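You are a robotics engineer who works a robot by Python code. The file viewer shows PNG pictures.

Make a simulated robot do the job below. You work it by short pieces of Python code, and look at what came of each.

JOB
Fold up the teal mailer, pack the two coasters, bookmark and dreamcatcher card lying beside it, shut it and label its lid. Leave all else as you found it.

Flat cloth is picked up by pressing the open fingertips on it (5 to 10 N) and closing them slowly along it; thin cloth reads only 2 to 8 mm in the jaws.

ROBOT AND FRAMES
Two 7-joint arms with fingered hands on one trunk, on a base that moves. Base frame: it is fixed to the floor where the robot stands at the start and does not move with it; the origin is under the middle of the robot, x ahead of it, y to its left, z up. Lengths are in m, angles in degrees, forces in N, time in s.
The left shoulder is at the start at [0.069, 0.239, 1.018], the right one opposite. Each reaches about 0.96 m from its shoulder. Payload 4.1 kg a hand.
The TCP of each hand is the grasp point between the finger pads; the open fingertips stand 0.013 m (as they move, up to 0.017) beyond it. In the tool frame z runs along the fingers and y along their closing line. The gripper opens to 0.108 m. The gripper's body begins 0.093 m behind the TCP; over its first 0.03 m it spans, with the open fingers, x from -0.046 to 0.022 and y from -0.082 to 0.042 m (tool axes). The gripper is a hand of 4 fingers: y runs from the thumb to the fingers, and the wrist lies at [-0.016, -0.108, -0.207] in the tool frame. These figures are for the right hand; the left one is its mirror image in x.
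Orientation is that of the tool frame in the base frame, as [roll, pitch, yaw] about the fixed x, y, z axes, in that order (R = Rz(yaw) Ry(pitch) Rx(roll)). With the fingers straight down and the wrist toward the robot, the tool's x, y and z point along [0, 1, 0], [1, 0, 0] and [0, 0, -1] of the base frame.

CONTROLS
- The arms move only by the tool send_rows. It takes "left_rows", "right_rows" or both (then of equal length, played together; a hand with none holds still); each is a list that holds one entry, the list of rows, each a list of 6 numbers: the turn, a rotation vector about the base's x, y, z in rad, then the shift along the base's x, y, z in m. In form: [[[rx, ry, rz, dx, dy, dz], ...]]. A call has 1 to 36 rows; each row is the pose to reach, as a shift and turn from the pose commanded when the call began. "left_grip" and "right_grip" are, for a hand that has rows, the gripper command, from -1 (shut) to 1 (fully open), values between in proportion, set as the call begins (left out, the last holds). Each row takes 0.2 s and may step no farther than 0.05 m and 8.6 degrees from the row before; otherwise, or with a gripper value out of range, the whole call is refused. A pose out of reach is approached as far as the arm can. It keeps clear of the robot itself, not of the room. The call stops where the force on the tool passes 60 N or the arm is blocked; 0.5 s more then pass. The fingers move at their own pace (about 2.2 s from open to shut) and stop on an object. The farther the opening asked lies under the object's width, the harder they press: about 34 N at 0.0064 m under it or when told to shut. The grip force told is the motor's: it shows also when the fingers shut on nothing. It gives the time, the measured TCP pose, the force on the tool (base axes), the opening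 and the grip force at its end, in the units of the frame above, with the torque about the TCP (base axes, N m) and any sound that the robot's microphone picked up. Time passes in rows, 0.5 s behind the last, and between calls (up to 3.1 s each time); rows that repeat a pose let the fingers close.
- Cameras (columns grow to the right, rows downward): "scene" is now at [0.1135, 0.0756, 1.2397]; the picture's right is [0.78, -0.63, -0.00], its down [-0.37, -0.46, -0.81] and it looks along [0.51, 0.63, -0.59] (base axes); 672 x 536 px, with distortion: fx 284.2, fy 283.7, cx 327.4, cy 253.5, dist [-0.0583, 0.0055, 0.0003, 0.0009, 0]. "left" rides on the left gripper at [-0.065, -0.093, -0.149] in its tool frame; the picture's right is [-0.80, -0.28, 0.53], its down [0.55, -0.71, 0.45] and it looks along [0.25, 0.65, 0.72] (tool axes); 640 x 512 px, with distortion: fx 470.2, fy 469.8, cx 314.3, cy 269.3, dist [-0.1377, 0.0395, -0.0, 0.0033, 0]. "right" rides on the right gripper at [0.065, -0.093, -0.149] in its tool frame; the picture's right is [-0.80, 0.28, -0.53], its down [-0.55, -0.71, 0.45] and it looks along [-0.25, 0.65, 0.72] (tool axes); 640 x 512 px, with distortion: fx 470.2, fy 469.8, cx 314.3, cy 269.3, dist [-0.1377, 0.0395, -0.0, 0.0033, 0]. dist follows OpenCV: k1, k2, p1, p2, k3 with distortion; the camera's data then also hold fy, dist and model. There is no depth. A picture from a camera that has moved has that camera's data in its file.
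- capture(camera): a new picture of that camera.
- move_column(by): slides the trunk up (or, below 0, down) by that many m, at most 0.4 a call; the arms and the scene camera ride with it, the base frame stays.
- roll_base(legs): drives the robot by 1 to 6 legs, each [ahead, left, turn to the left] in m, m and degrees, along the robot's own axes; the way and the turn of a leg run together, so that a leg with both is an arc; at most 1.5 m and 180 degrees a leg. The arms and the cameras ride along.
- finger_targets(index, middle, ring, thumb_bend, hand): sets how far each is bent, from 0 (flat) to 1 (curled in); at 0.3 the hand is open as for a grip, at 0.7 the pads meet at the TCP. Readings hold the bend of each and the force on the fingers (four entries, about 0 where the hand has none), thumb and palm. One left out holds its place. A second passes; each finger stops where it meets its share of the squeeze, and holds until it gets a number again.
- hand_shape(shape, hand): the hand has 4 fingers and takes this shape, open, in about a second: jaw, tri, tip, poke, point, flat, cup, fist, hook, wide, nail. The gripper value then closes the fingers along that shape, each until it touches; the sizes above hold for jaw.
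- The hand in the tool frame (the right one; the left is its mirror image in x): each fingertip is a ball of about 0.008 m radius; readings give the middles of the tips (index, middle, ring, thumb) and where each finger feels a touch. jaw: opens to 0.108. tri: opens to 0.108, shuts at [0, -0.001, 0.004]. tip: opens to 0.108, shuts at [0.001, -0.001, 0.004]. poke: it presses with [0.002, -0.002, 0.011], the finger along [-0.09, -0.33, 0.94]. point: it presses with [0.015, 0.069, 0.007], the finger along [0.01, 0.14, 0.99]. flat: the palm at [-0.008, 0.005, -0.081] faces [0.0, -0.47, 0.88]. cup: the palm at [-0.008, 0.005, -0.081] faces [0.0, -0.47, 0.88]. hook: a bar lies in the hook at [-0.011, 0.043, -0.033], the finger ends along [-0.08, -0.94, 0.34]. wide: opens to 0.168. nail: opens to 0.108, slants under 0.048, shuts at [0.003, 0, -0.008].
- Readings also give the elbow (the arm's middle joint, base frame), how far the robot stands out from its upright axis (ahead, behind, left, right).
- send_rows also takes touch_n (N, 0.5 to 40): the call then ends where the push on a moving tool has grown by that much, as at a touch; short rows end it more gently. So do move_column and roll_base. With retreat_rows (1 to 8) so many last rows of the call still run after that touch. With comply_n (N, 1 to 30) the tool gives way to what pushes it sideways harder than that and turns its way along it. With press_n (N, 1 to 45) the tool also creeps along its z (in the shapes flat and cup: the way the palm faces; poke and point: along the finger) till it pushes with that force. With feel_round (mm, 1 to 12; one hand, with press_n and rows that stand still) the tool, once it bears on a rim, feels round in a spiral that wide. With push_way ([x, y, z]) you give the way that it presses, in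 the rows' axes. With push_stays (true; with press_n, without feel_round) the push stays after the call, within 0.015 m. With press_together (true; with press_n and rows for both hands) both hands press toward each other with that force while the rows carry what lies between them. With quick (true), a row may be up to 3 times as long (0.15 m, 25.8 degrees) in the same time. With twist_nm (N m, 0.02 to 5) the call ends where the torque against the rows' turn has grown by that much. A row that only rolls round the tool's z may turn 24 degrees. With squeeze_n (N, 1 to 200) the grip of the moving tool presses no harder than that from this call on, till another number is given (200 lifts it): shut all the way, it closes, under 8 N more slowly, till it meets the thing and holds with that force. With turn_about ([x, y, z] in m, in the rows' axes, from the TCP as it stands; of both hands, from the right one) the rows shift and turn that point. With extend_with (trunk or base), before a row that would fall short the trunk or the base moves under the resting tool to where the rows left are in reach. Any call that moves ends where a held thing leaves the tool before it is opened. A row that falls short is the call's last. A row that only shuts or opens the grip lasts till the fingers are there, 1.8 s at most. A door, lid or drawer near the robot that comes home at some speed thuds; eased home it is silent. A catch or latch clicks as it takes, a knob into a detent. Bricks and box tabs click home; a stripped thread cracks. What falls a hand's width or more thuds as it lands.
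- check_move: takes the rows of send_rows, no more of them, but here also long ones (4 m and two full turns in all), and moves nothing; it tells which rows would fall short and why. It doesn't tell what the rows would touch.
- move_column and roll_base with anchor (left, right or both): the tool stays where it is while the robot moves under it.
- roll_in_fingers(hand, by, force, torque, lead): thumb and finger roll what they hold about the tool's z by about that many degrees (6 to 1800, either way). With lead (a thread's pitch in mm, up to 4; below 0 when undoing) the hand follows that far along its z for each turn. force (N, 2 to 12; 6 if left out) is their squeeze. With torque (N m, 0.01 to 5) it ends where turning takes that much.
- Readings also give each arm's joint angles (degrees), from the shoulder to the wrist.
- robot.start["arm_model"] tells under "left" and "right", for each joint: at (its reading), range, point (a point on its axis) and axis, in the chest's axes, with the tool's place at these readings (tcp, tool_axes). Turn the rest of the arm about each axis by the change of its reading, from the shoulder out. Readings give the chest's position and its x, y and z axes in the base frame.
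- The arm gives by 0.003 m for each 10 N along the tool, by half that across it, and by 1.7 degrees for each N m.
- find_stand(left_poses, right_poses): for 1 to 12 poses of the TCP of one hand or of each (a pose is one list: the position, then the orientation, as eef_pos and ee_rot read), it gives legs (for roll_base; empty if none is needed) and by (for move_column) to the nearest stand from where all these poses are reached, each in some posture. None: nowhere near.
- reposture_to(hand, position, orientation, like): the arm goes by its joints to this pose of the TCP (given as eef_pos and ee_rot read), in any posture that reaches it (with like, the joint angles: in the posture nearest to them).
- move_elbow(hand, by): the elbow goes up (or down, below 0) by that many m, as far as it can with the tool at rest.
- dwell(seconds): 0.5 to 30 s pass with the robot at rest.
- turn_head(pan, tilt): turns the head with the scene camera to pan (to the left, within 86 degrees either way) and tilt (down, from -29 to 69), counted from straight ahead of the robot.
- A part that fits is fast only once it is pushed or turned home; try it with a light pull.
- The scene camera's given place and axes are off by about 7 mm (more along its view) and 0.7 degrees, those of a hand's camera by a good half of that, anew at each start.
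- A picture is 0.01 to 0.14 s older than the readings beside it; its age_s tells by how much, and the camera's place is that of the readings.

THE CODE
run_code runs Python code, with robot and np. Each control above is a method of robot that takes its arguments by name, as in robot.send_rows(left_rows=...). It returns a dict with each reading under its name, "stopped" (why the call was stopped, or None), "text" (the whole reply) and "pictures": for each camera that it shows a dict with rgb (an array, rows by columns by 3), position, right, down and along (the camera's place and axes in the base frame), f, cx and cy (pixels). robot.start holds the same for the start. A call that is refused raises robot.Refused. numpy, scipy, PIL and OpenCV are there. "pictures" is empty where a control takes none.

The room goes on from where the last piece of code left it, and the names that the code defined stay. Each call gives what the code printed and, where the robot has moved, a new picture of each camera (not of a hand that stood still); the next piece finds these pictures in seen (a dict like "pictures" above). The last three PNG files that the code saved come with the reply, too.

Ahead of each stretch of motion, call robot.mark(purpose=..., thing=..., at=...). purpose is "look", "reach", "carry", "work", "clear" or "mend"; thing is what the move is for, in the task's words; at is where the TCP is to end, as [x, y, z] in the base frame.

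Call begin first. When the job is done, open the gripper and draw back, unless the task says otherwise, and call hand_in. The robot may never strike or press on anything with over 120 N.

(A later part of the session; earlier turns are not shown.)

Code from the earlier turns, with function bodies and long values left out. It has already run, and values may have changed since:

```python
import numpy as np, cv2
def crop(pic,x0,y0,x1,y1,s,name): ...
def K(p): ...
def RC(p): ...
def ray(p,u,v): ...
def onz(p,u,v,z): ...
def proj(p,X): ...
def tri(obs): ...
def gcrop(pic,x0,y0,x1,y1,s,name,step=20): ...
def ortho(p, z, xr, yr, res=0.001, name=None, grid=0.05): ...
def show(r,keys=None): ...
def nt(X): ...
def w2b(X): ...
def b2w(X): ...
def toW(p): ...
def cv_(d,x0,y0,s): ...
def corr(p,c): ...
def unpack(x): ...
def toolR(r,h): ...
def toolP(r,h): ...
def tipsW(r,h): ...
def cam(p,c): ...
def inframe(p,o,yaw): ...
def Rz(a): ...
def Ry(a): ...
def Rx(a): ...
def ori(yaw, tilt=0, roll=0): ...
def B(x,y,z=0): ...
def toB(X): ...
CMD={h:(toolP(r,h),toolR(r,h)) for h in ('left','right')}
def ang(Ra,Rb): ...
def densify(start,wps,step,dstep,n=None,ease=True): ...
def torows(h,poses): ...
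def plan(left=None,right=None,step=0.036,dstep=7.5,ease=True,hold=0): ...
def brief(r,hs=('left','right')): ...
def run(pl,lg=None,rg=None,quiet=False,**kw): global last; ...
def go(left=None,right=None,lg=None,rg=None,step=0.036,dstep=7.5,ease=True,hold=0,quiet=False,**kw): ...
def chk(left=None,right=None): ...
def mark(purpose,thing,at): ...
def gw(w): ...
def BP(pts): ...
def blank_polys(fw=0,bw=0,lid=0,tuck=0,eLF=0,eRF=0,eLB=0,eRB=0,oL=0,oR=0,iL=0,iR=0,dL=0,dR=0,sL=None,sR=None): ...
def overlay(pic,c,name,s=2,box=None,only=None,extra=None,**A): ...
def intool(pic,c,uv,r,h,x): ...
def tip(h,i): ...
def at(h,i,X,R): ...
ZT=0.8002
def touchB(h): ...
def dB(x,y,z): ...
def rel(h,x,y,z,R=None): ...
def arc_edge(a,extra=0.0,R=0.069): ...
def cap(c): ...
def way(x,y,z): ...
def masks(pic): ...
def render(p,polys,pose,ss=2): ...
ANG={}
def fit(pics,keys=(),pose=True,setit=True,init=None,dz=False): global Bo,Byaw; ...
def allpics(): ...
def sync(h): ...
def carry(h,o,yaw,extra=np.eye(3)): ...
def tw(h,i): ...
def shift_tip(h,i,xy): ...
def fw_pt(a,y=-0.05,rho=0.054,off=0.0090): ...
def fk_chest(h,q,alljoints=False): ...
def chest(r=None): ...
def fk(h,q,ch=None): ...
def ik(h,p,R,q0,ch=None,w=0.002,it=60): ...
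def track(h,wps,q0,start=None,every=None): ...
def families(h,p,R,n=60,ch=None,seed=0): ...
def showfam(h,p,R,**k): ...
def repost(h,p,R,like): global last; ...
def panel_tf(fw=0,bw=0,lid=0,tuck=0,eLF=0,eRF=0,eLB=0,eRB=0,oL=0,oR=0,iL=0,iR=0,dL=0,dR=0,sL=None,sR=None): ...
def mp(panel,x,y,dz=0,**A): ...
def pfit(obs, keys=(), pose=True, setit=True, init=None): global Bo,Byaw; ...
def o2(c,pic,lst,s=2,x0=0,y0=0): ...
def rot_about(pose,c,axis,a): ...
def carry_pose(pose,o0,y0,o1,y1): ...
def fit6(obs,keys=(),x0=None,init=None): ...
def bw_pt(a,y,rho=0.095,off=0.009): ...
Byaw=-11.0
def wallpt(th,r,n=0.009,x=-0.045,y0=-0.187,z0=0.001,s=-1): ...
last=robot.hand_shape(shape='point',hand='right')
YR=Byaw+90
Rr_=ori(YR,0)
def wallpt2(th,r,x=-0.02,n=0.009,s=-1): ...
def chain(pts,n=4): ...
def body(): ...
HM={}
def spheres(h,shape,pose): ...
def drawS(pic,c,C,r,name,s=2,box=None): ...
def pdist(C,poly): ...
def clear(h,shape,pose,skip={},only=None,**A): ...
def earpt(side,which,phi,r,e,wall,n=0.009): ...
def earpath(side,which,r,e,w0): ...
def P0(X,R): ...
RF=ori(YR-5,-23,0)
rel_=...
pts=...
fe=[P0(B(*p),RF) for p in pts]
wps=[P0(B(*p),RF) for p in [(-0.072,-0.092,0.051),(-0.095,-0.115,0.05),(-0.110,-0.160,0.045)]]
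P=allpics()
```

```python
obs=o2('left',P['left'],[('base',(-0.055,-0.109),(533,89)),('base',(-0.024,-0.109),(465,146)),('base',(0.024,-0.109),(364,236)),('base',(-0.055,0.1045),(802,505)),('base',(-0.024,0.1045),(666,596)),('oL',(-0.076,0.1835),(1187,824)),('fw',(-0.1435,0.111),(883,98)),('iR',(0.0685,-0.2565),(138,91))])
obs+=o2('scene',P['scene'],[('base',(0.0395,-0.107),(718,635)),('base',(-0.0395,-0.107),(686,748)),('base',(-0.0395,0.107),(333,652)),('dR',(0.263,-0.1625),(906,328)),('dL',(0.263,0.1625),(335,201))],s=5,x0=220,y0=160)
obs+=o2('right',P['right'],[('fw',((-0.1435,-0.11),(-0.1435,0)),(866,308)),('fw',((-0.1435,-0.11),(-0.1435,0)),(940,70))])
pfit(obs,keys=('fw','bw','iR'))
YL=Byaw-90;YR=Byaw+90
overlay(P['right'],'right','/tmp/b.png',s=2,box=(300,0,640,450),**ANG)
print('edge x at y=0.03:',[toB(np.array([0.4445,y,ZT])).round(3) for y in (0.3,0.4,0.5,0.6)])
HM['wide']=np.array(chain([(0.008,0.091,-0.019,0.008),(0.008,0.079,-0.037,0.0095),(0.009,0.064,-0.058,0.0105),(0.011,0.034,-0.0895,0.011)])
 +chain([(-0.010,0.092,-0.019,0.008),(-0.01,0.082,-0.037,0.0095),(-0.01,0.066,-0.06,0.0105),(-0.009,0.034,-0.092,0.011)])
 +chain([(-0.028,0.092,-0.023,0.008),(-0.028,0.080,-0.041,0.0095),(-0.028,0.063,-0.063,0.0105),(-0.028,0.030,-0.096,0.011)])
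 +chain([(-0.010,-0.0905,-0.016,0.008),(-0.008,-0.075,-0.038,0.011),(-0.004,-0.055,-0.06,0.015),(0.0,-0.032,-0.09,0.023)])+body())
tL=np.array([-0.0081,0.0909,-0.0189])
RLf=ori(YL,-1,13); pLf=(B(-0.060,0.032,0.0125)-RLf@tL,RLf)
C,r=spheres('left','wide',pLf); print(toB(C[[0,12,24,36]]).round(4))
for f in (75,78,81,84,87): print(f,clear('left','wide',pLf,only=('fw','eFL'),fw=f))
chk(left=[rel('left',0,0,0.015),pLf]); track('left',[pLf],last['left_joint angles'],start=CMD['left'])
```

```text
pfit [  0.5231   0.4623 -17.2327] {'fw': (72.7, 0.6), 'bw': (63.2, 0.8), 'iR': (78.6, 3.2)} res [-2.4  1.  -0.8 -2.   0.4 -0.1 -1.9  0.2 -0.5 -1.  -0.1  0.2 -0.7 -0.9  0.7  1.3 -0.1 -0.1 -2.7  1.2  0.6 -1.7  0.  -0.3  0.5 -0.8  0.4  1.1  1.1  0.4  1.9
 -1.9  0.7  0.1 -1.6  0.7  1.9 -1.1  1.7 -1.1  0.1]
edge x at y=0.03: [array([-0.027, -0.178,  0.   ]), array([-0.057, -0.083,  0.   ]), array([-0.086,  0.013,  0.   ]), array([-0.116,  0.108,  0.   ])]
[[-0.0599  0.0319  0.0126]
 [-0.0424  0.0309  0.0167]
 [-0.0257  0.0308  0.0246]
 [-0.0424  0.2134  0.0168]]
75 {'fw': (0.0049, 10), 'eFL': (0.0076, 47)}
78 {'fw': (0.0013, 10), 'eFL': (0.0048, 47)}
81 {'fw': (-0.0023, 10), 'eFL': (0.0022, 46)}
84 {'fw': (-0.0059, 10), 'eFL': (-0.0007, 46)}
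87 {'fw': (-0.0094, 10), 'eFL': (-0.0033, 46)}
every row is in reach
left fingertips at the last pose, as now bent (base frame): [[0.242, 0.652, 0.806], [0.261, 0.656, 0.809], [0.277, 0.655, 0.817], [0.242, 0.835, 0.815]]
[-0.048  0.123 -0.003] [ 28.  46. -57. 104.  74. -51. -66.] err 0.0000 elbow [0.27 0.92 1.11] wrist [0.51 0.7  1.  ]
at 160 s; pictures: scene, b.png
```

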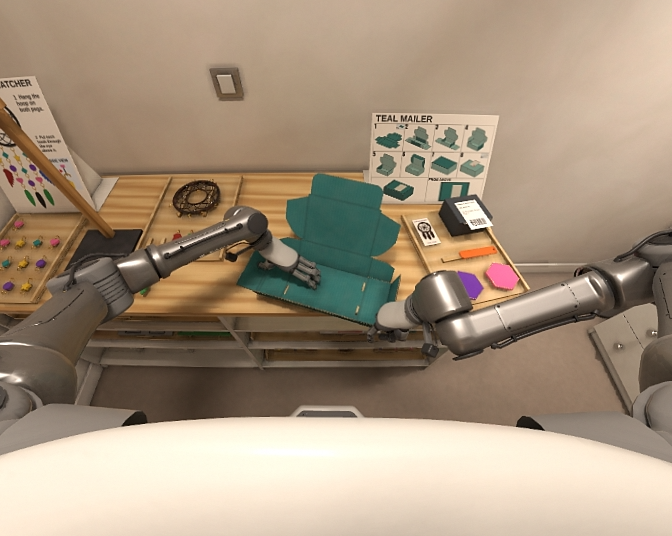

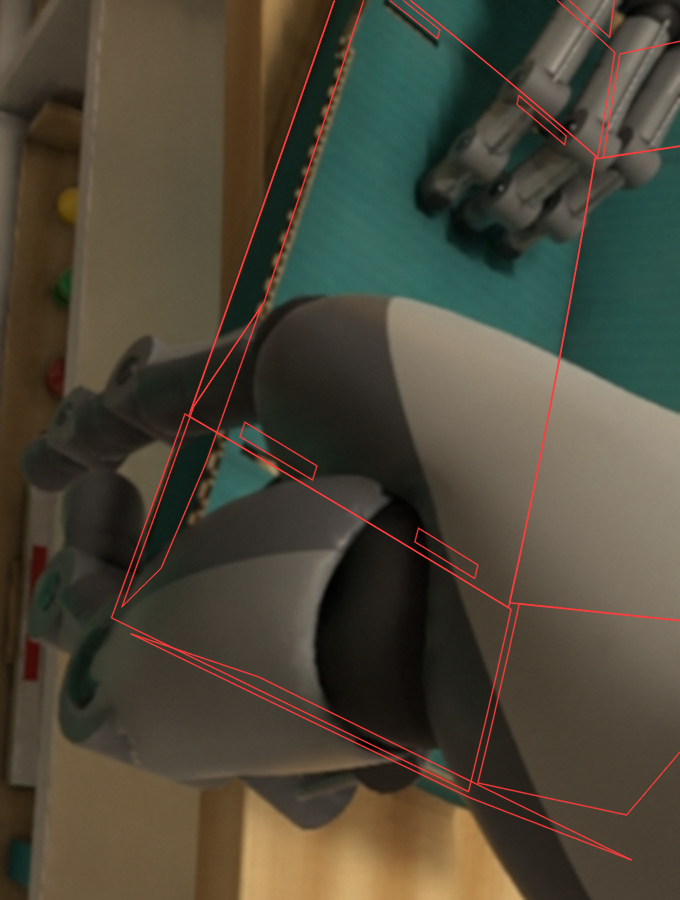

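```python
sync('left')
RLf=ori(YL,0.3,13); pLf=(B(-0.060,0.032,0.0125)-RLf@tL,RLf)
RF=ori(YR-5,-23,0)
mark('reach','teal mailer: back the front wall',pLf[0])
p0=CMD['left'][0]
go(left=[(np.r_[p0[:2],ZT+0.0],None,0.012),(pLf[0]+dB(0.008,0,0.008),RLf),(pLf[0],RLf,0.01)],right=[P0(B(-0.104,-0.157,0.045),RF)],step=0.025,quiet=True)
go(left=[rel('left',0,0,0)],hold=3,press_n=20,push_stays=True,push_way=[0,0,-1],quiet=True)
brief(last,('left',)); print(touchB('left'))
pts=[(-0.09,-0.157,0.046),(-0.067,-0.155,0.05),(-0.052,-0.144,0.051)]
fe=[P0(B(*p),RF) for p in pts]
mark('work','teal mailer: fold the right front ear in',fe[-1][0])
go(right=fe,step=0.012,quiet=True); brief(last); print(touchB('right'),touchB('left'))
P=allpics()
overlay(P['left'],'left','/tmp/a.png',s=2,**dict(ANG,eRF=55,fw=79))
overlay(P['right'],'right','/tmp/b.png',s=2,**dict(ANG,eRF=55,fw=79))
overlay(P['scene'],'scene','/tmp/c.png',s=6,box=(270,230,450,360),**dict(ANG,eRF=55,fw=79))
```

```text
t 164.0 stopped: None
left B [-0.0496  0.1241 -0.009 ] F_B [ 0.   3.5 18.6] w 0.168 gf 0.0 ff [10.3, 3.2, 0.1, 0.0, 4.9, 0.1] err [-0.2  0.5  4.1] 0.0
   tipsB [[-0.0629, 0.0312, 0.0095], [-0.0448, 0.0323, 0.0122], [-0.0283, 0.0316, 0.0193], [-0.0419, 0.2144, 0.0091]] q [28.2, 45.2, -57.4, 102.9, 75.7, -50.6, -67.7]
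  * left_mean force [0.34, 2.82, 14.24]
  * left_still pressing with 20
  * left_touch [[-0.0113, 0.0979, -0.016], [0.0051, 0.0955, -0.0117], None, [0.0086, -0.0908, -0.0096]]
  * right_mean force [0.11, 0.08, 0.15]
  * left joints allow a turn about the tool's z of [210.0, -100.0]
  * stops so far 1, the hardest at 64 N
[[-0.0648, 0.0262, 0.0035], [-0.0478, 0.0285, 0.0029], None, [-0.0427, 0.2148, 0.0029]]
t 165.7 stopped: None
left B [-0.0503  0.1231 -0.0107] F_B [ 0.2  2.5 19.9] w 0.168 gf 0.0 ff [14.5, 0.8, 0.1, 0.0, 4.9, 0.4] err [-1.2 -0.3  2.4] 0.5
   tipsB [[-0.064, 0.0308, 0.0064], [-0.0449, 0.0321, 0.0106], [-0.0289, 0.0308, 0.0183], [-0.043, 0.2142, 0.0083]] q [28.2, 45.2, -57.3, 102.8, 76.2, -50.6, -67.9]
right B [-0.042  -0.2118  0.0773] F_B [-1.  -1.  -0.5] w 0.1037 gf 0.0 ff [0.9, 0.0, 0.0, 0.0, 0.1, 0.0] err [-0.3 -2.9  0.3] 0.3
   tipsB [[-0.0511, -0.149, 0.0512], [-0.0288, -0.1956, 0.1359], [-0.0128, -0.1983, 0.1436], [-0.0486, -0.1683, 0.0898]] q [59.4, 57.4, -101.7, 129.3, 42.4, -52.6, 30.9]
  * left_still pressing with 20
  * left_touch [[-0.0118, 0.0976, -0.0151], [0.0058, 0.0948, -0.0108], None, [0.0092, -0.0917, -0.0094]]
  * right_touch [[0.0116, 0.0712, -0.0244], None, None, None]
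  * right joints allow a turn about the tool's z of [80.0, -220.0]
  * stops so far 1, the hardest at 64 N
[[-0.047, -0.136, 0.0722], None, None, None] [[-0.0657, 0.0256, 0.0017], [-0.0476, 0.0283, 0.0013], None, [-0.0427, 0.2147, 0.0003]]
at 166 s; pictures: scene, right, left, a.png, b.png, c.png
```

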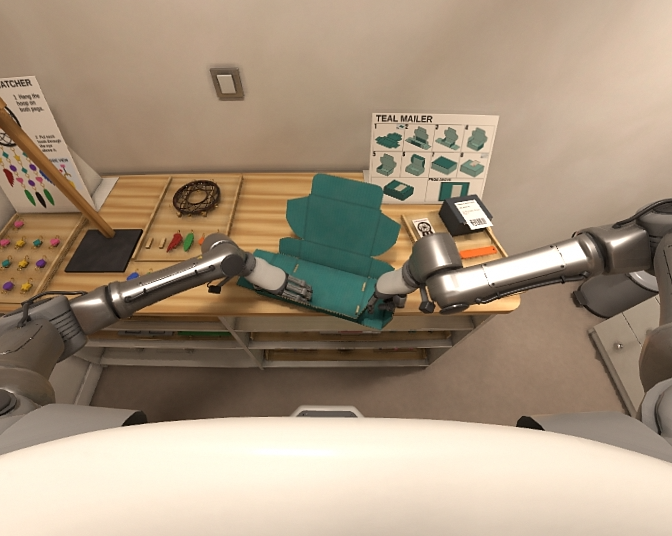

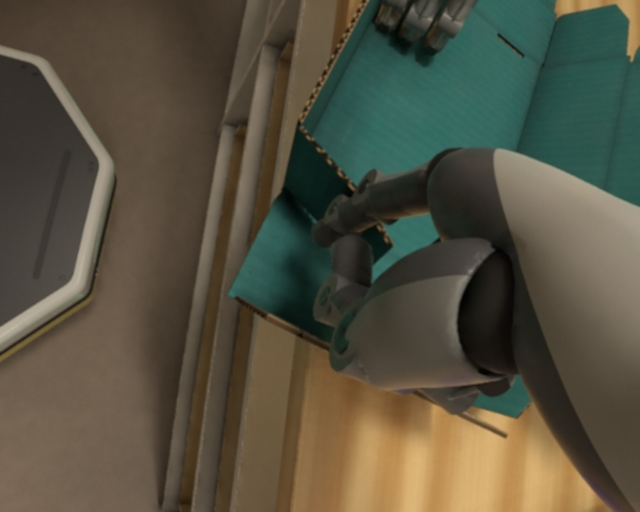

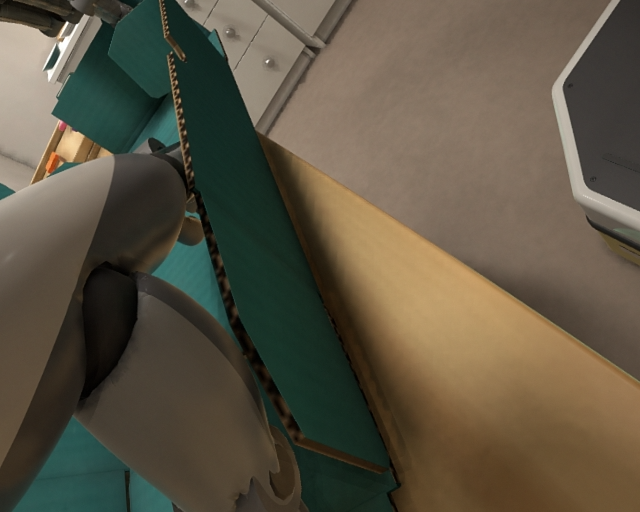

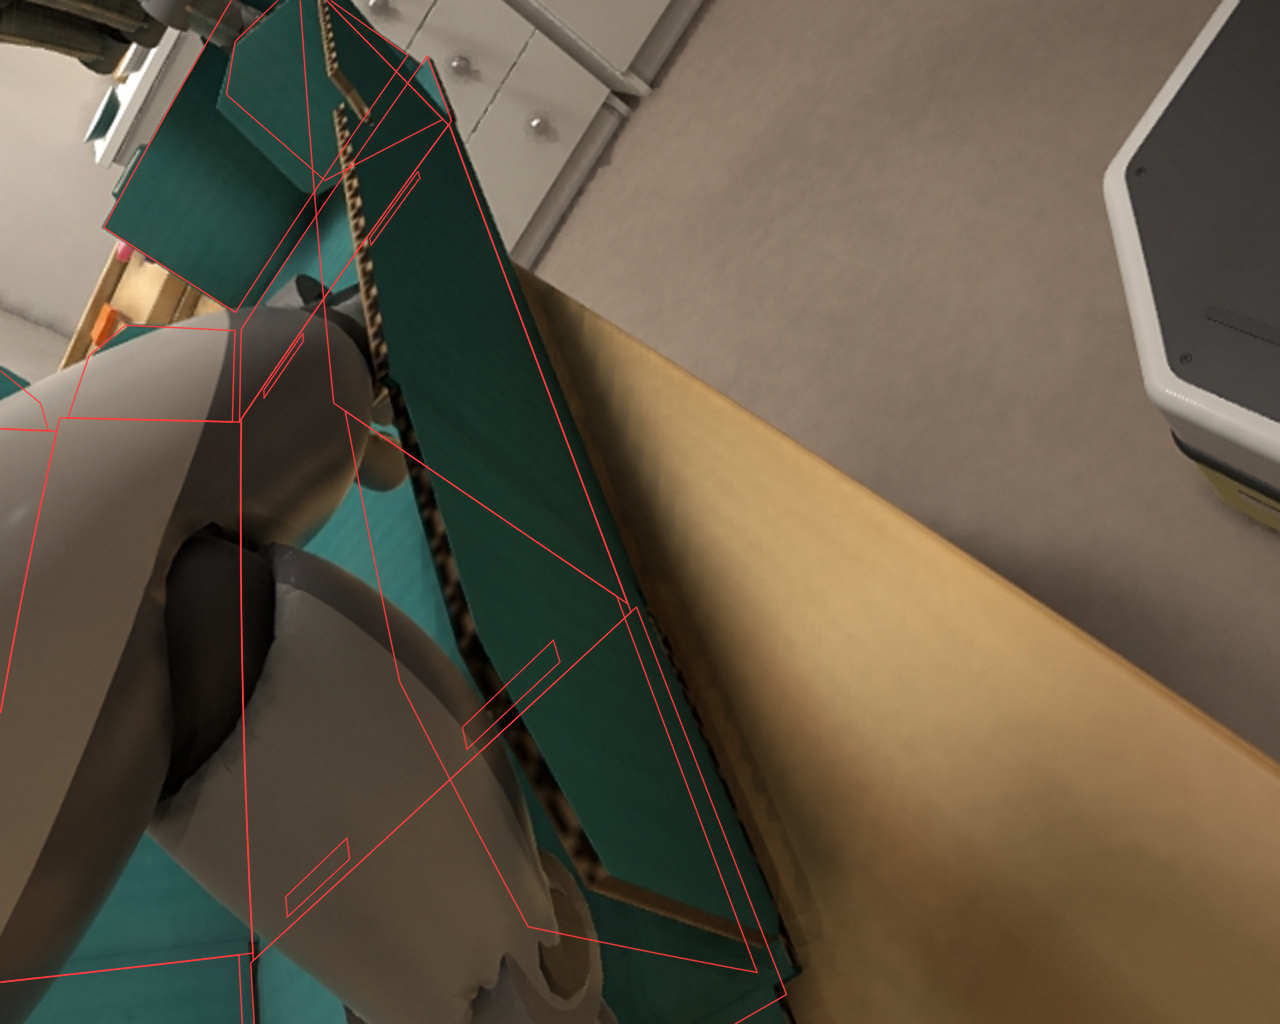

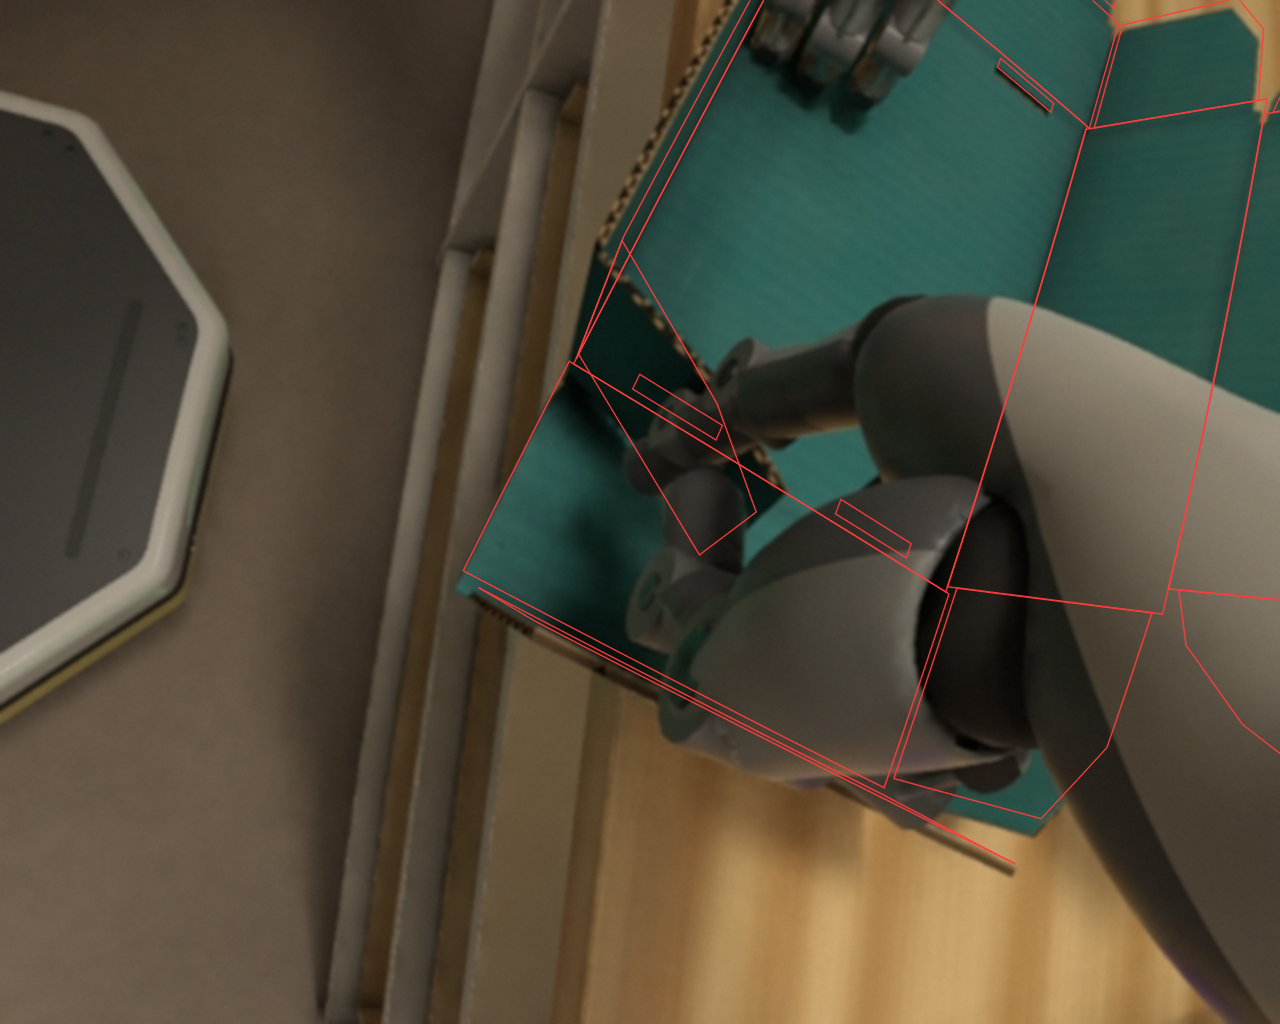

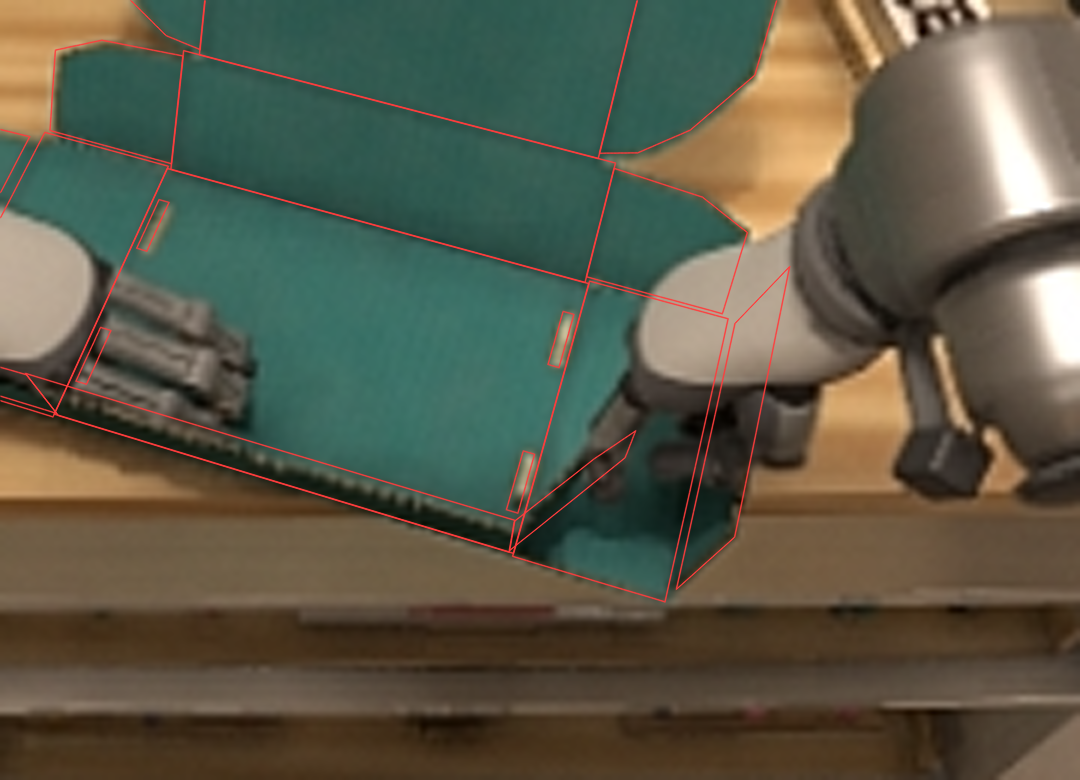

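```python
sync('left')
pts=[((-0.044,-0.128,0.05),-22),((-0.044,-0.108,0.047),-18),((-0.050,-0.092,0.044),-14),((-0.057,-0.082,0.043),-12)]
fe=[P0(B(*p),ori(YR-5,t,0)) for p,t in pts]
for w in fe: print(clear('right','point',w,only=('iR',)),end=' ')
mark('work','teal mailer: fold the right front ear in',fe[-1][0])
go(right=fe,step=0.012,quiet=True); brief(last); print(touchB('right'),touchB('left'))
P=allpics()
overlay(P['left'],'left','/tmp/a.png',s=3,box=(0,0,400,300),**dict(ANG,eRF=135,fw=66))
overlay(P['right'],'right','/tmp/b.png',s=2,**dict(ANG,eRF=135,fw=66))
overlay(P['scene'],'scene','/tmp/c.png',s=6,box=(270,230,450,360),**dict(ANG,eRF=135,fw=66))
```

```text
{'iR': (0.0204, 39)} {'iR': (0.0261, 42)} {'iR': (0.0277, 43)} {'iR': (0.0317, 43)} t 168.2 stopped: None
left B [-0.0504  0.1238 -0.0088] F_B [-0.5  2.4 21.5] w 0.1679 gf 0.0 ff [16.1, 0.2, 0.0, 0.0, 4.7, 0.0] err [-0.4  1.3  7.7] 0.1
   tipsB [[-0.0642, 0.0315, 0.0084], [-0.046, 0.0313, 0.0115], [-0.0291, 0.0315, 0.0204], [-0.0431, 0.215, 0.0101]] q [28.3, 45.4, -57.3, 103.1, 76.3, -50.7, -67.8]
right B [-0.0484 -0.1528  0.0562] F_B [ 0.8 -1.  -0.2] w 0.0001 gf 0.1 ff [0.9, 0.0, 0.0, 0.0, 0.0, 0.1] err [-1.1 -1.8 -0.2] 0.2
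   tipsB [[-0.0573, -0.0856, 0.0422], [-0.0365, -0.1477, 0.1171], [-0.0206, -0.1518, 0.1244], [-0.0553, -0.1123, 0.0764]] q [52.9, 53.3, -98.0, 125.1, 31.9, -45.5, 34.2]
  * left_still pressing with 20
  * left_touch [[-0.0117, 0.0974, -0.015], None, None, [0.0086, -0.0914, -0.0098]]
  * right_touch [[0.0203, 0.0734, 0.0062], None, None, None]
  * right joints allow a turn about the tool's z of [90.0, -30.0]
  * stops so far 1, the hardest at 64 N
[[-0.0624, -0.0808, 0.0347], None, None, None] [[-0.0658, 0.0265, 0.0036], None, None, [-0.0435, 0.2152, 0.0023]]
at 168 s; pictures: scene, right, a.png, b.png, c.png
```

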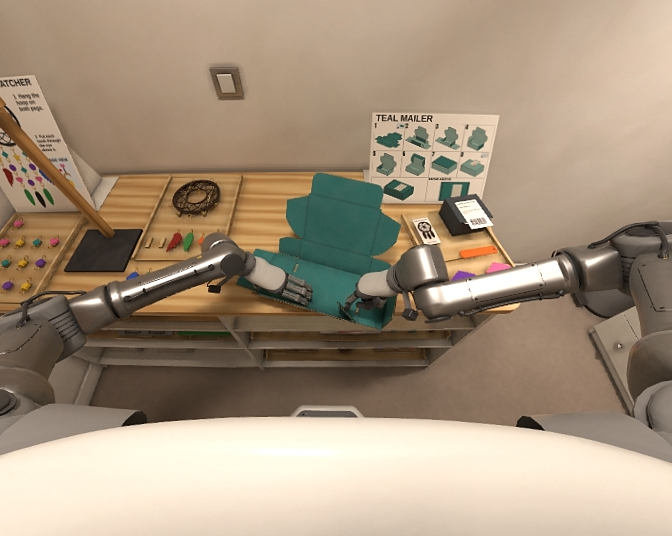

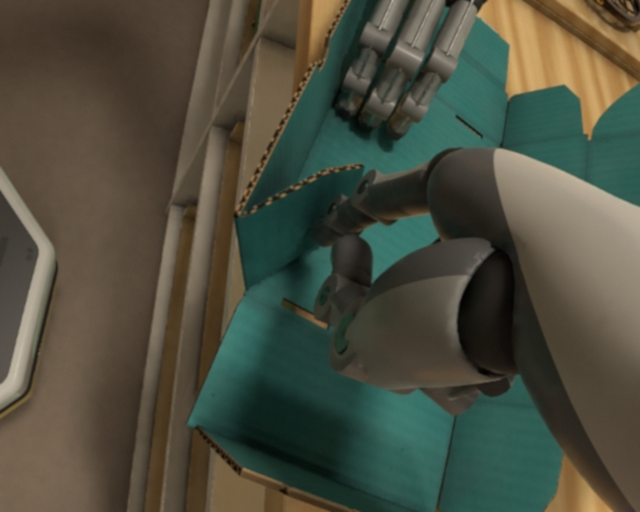

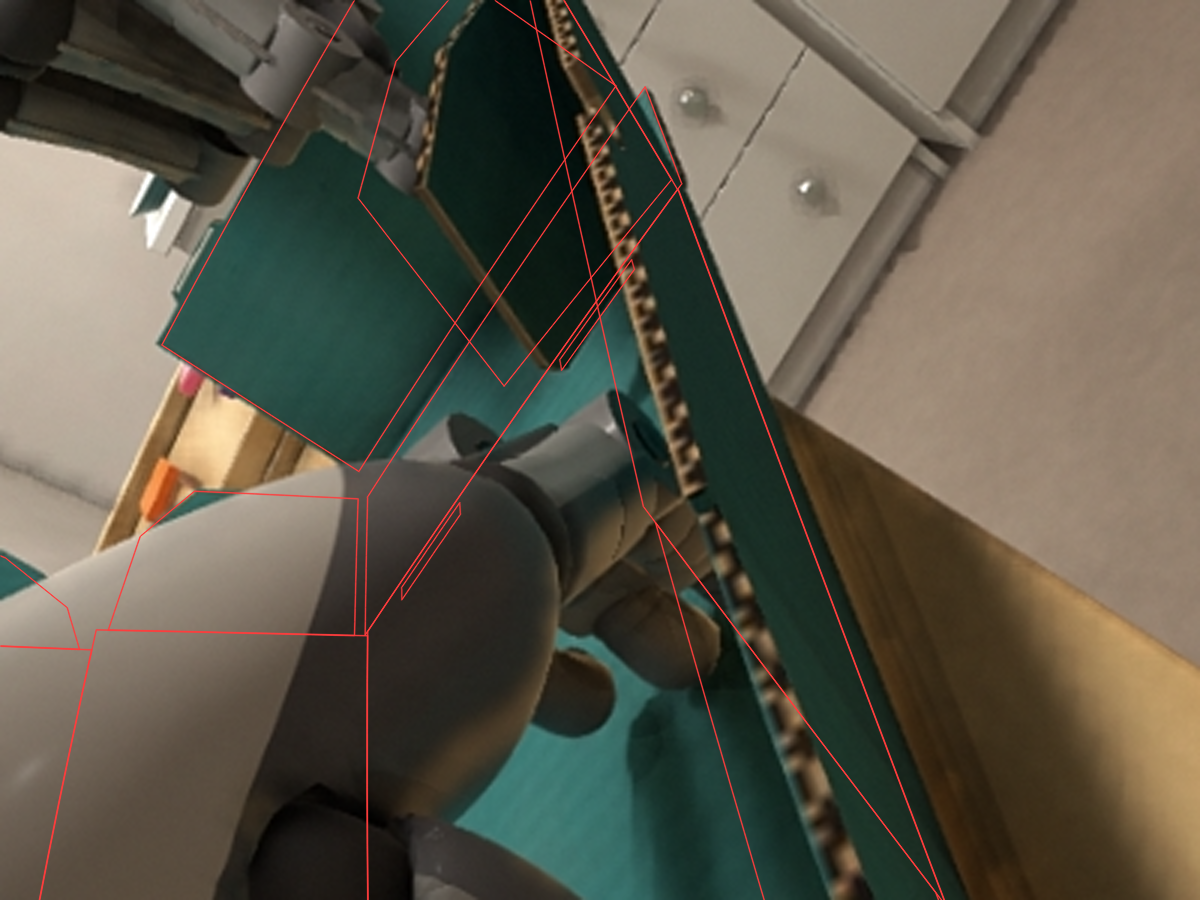

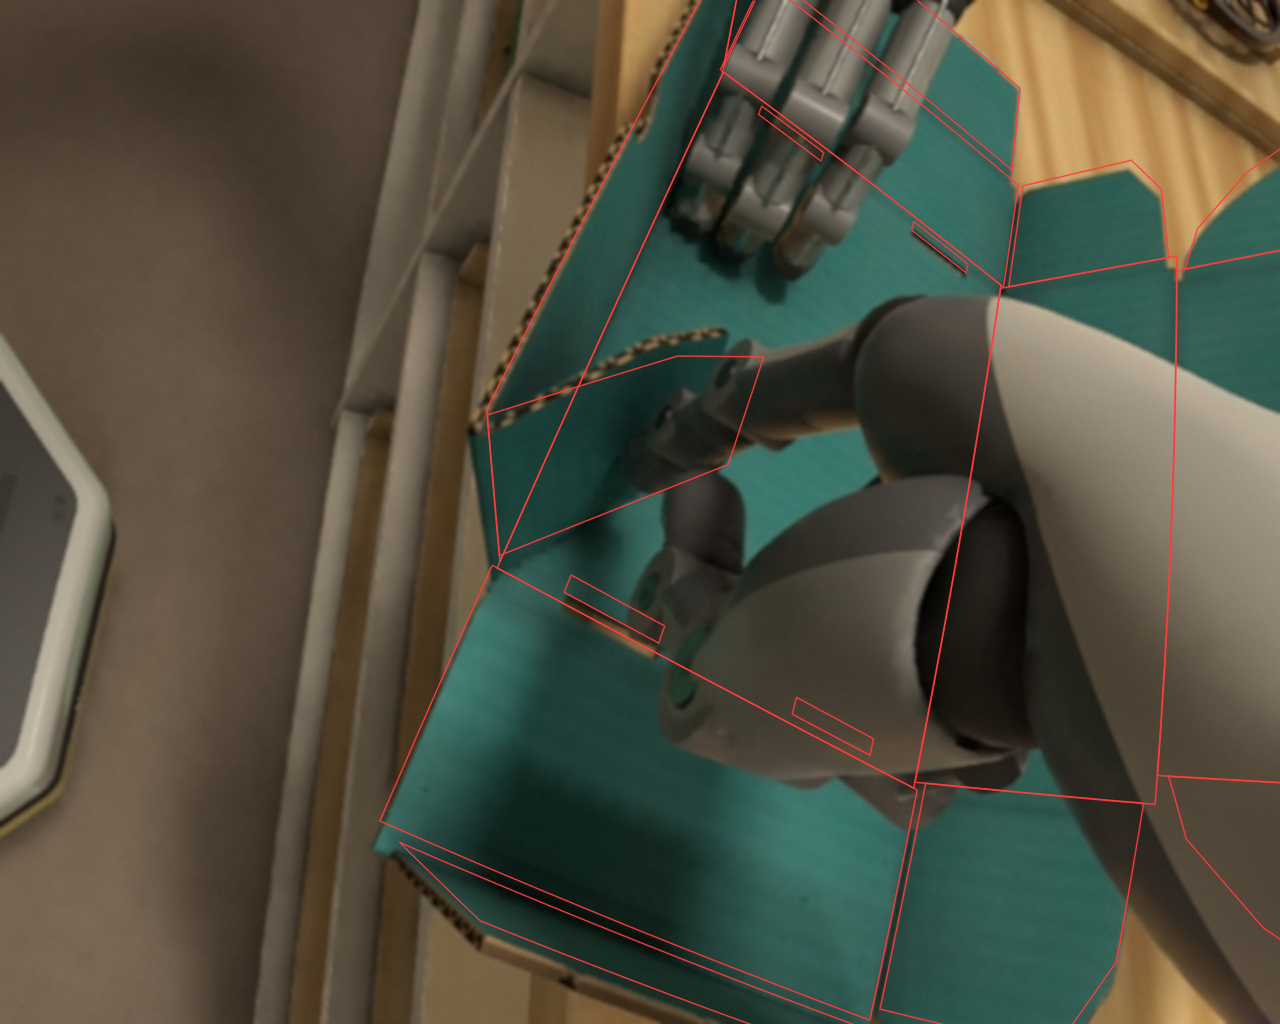

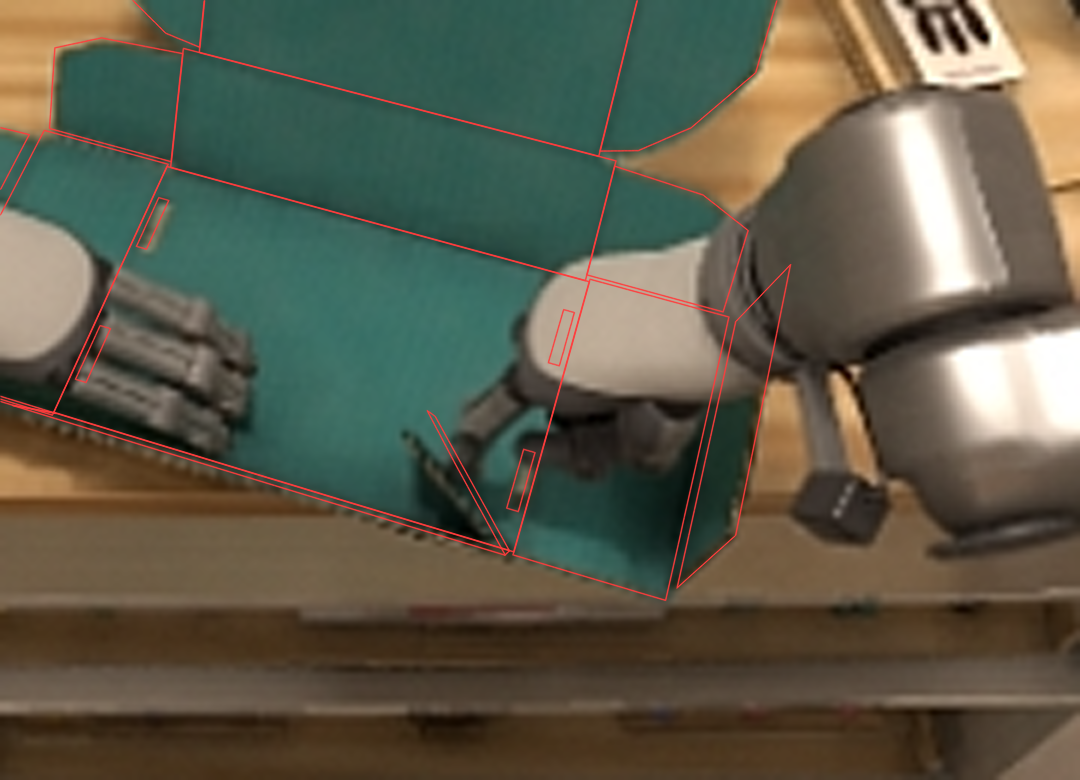

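```python
R1=ori(YR-5,-12,0)
fe=[P0(B(-0.066,-0.076,0.040),R1)+(0.012,),P0(B(-0.077,-0.073,0.036),R1)+(0.012,)]
mark('work','teal mailer: crease the right front ear',fe[-1][0])
go(right=fe,quiet=True); brief(last,('right',)); Pm=allpics()
out=[P0(B(-0.058,-0.088,0.045),R1)+(0.02,),P0(B(-0.045,-0.110,0.06),ori(YR-4,-16,-3))+(0.02,),P0(B(-0.032,-0.132,0.082),ori(YR-2,-18,-8))+(0.02,),P0(B(0.01,-0.158,0.10),ori(YR,-16,-16))]
mark('clear','teal mailer: right front ear',out[-1][0])
go(right=out,quiet=True); brief(last)
P=allpics()
overlay(Pm['right'],'right','/tmp/a.png',s=2,box=(150,0,640,400),**dict(ANG,eRF=160,fw=58))
overlay(P['right'],'right','/tmp/b.png',s=2,**dict(ANG,eRF=85,fw=64))
overlay(P['left'],'left','/tmp/c.png',s=3,box=(0,0,400,300),**dict(ANG,eRF=85,fw=64))
```

```text
t 169.1 stopped: None
right B [-0.067  -0.1428  0.052 ] F_B [ 1.5 -0.8  1.1] w 0.1038 gf 0.1 ff [1.3, 0.0, 0.0, 0.1, 0.1, 0.0] err [ 0.6 -1.3  2.6] 0.2
   tipsB [[-0.0766, -0.0749, 0.0386], [-0.0551, -0.1378, 0.1129], [-0.0392, -0.1419, 0.1202], [-0.0738, -0.1023, 0.0722]] q [50.8, 51.1, -97.7, 125.7, 28.7, -48.2, 36.4]
  * left_still pressing with 20
  * left_touch [[-0.0122, 0.0976, -0.0143], None, None, [0.0084, -0.0912, -0.0103]]
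  * right_touch [[0.02, 0.0737, 0.0058], None, None, None]
  * right joints allow a turn about the tool's z of [90.0, -40.0]
  * stops so far 1, the hardest at 64 N
t 171.2 stopped: None
left B [-0.0501  0.1213 -0.009 ] F_B [-0.2  1.5 20.7] w 0.1677 gf 0.0 ff [16.6, 0.0, 0.0, 0.1, 4.5, 0.0] err [-0.7 -1.2  7.5] 0.3
   tipsB [[-0.0639, 0.0303, 0.0079], [-0.0453, 0.0287, 0.011], [-0.0282, 0.0292, 0.0202], [-0.0431, 0.2126, 0.0097]] q [28.2, 45.3, -57.3, 102.8, 76.5, -50.6, -68.0]
right B [ 0.0181 -0.2248  0.1222] F_B [ 0.4 -0.1  0.1] w 0.0 gf 0.0 ff [0.0, 0.1, 0.0, 0.1, 0.0, 0.1] err [-1.3  0.2  0.7] 0.3
   tipsB [[0.0086, -0.16, 0.0999], [0.0128, -0.2146, 0.1834], [0.0264, -0.2167, 0.195], [0.0035, -0.1838, 0.1362]] q [57.3, 65.7, -99.2, 132.7, 24.3, -50.5, 28.0]
  * left_still pressing with 20
  * left_touch [[-0.0138, 0.0976, -0.0145], None, None, [0.0086, -0.091, -0.0101]]
  * right joints allow a turn about the tool's z of [150.0, -250.0]
  * stops so far 1, the hardest at 64 N
at 171 s; pictures: scene, right, a.png, b.png, c.png
```

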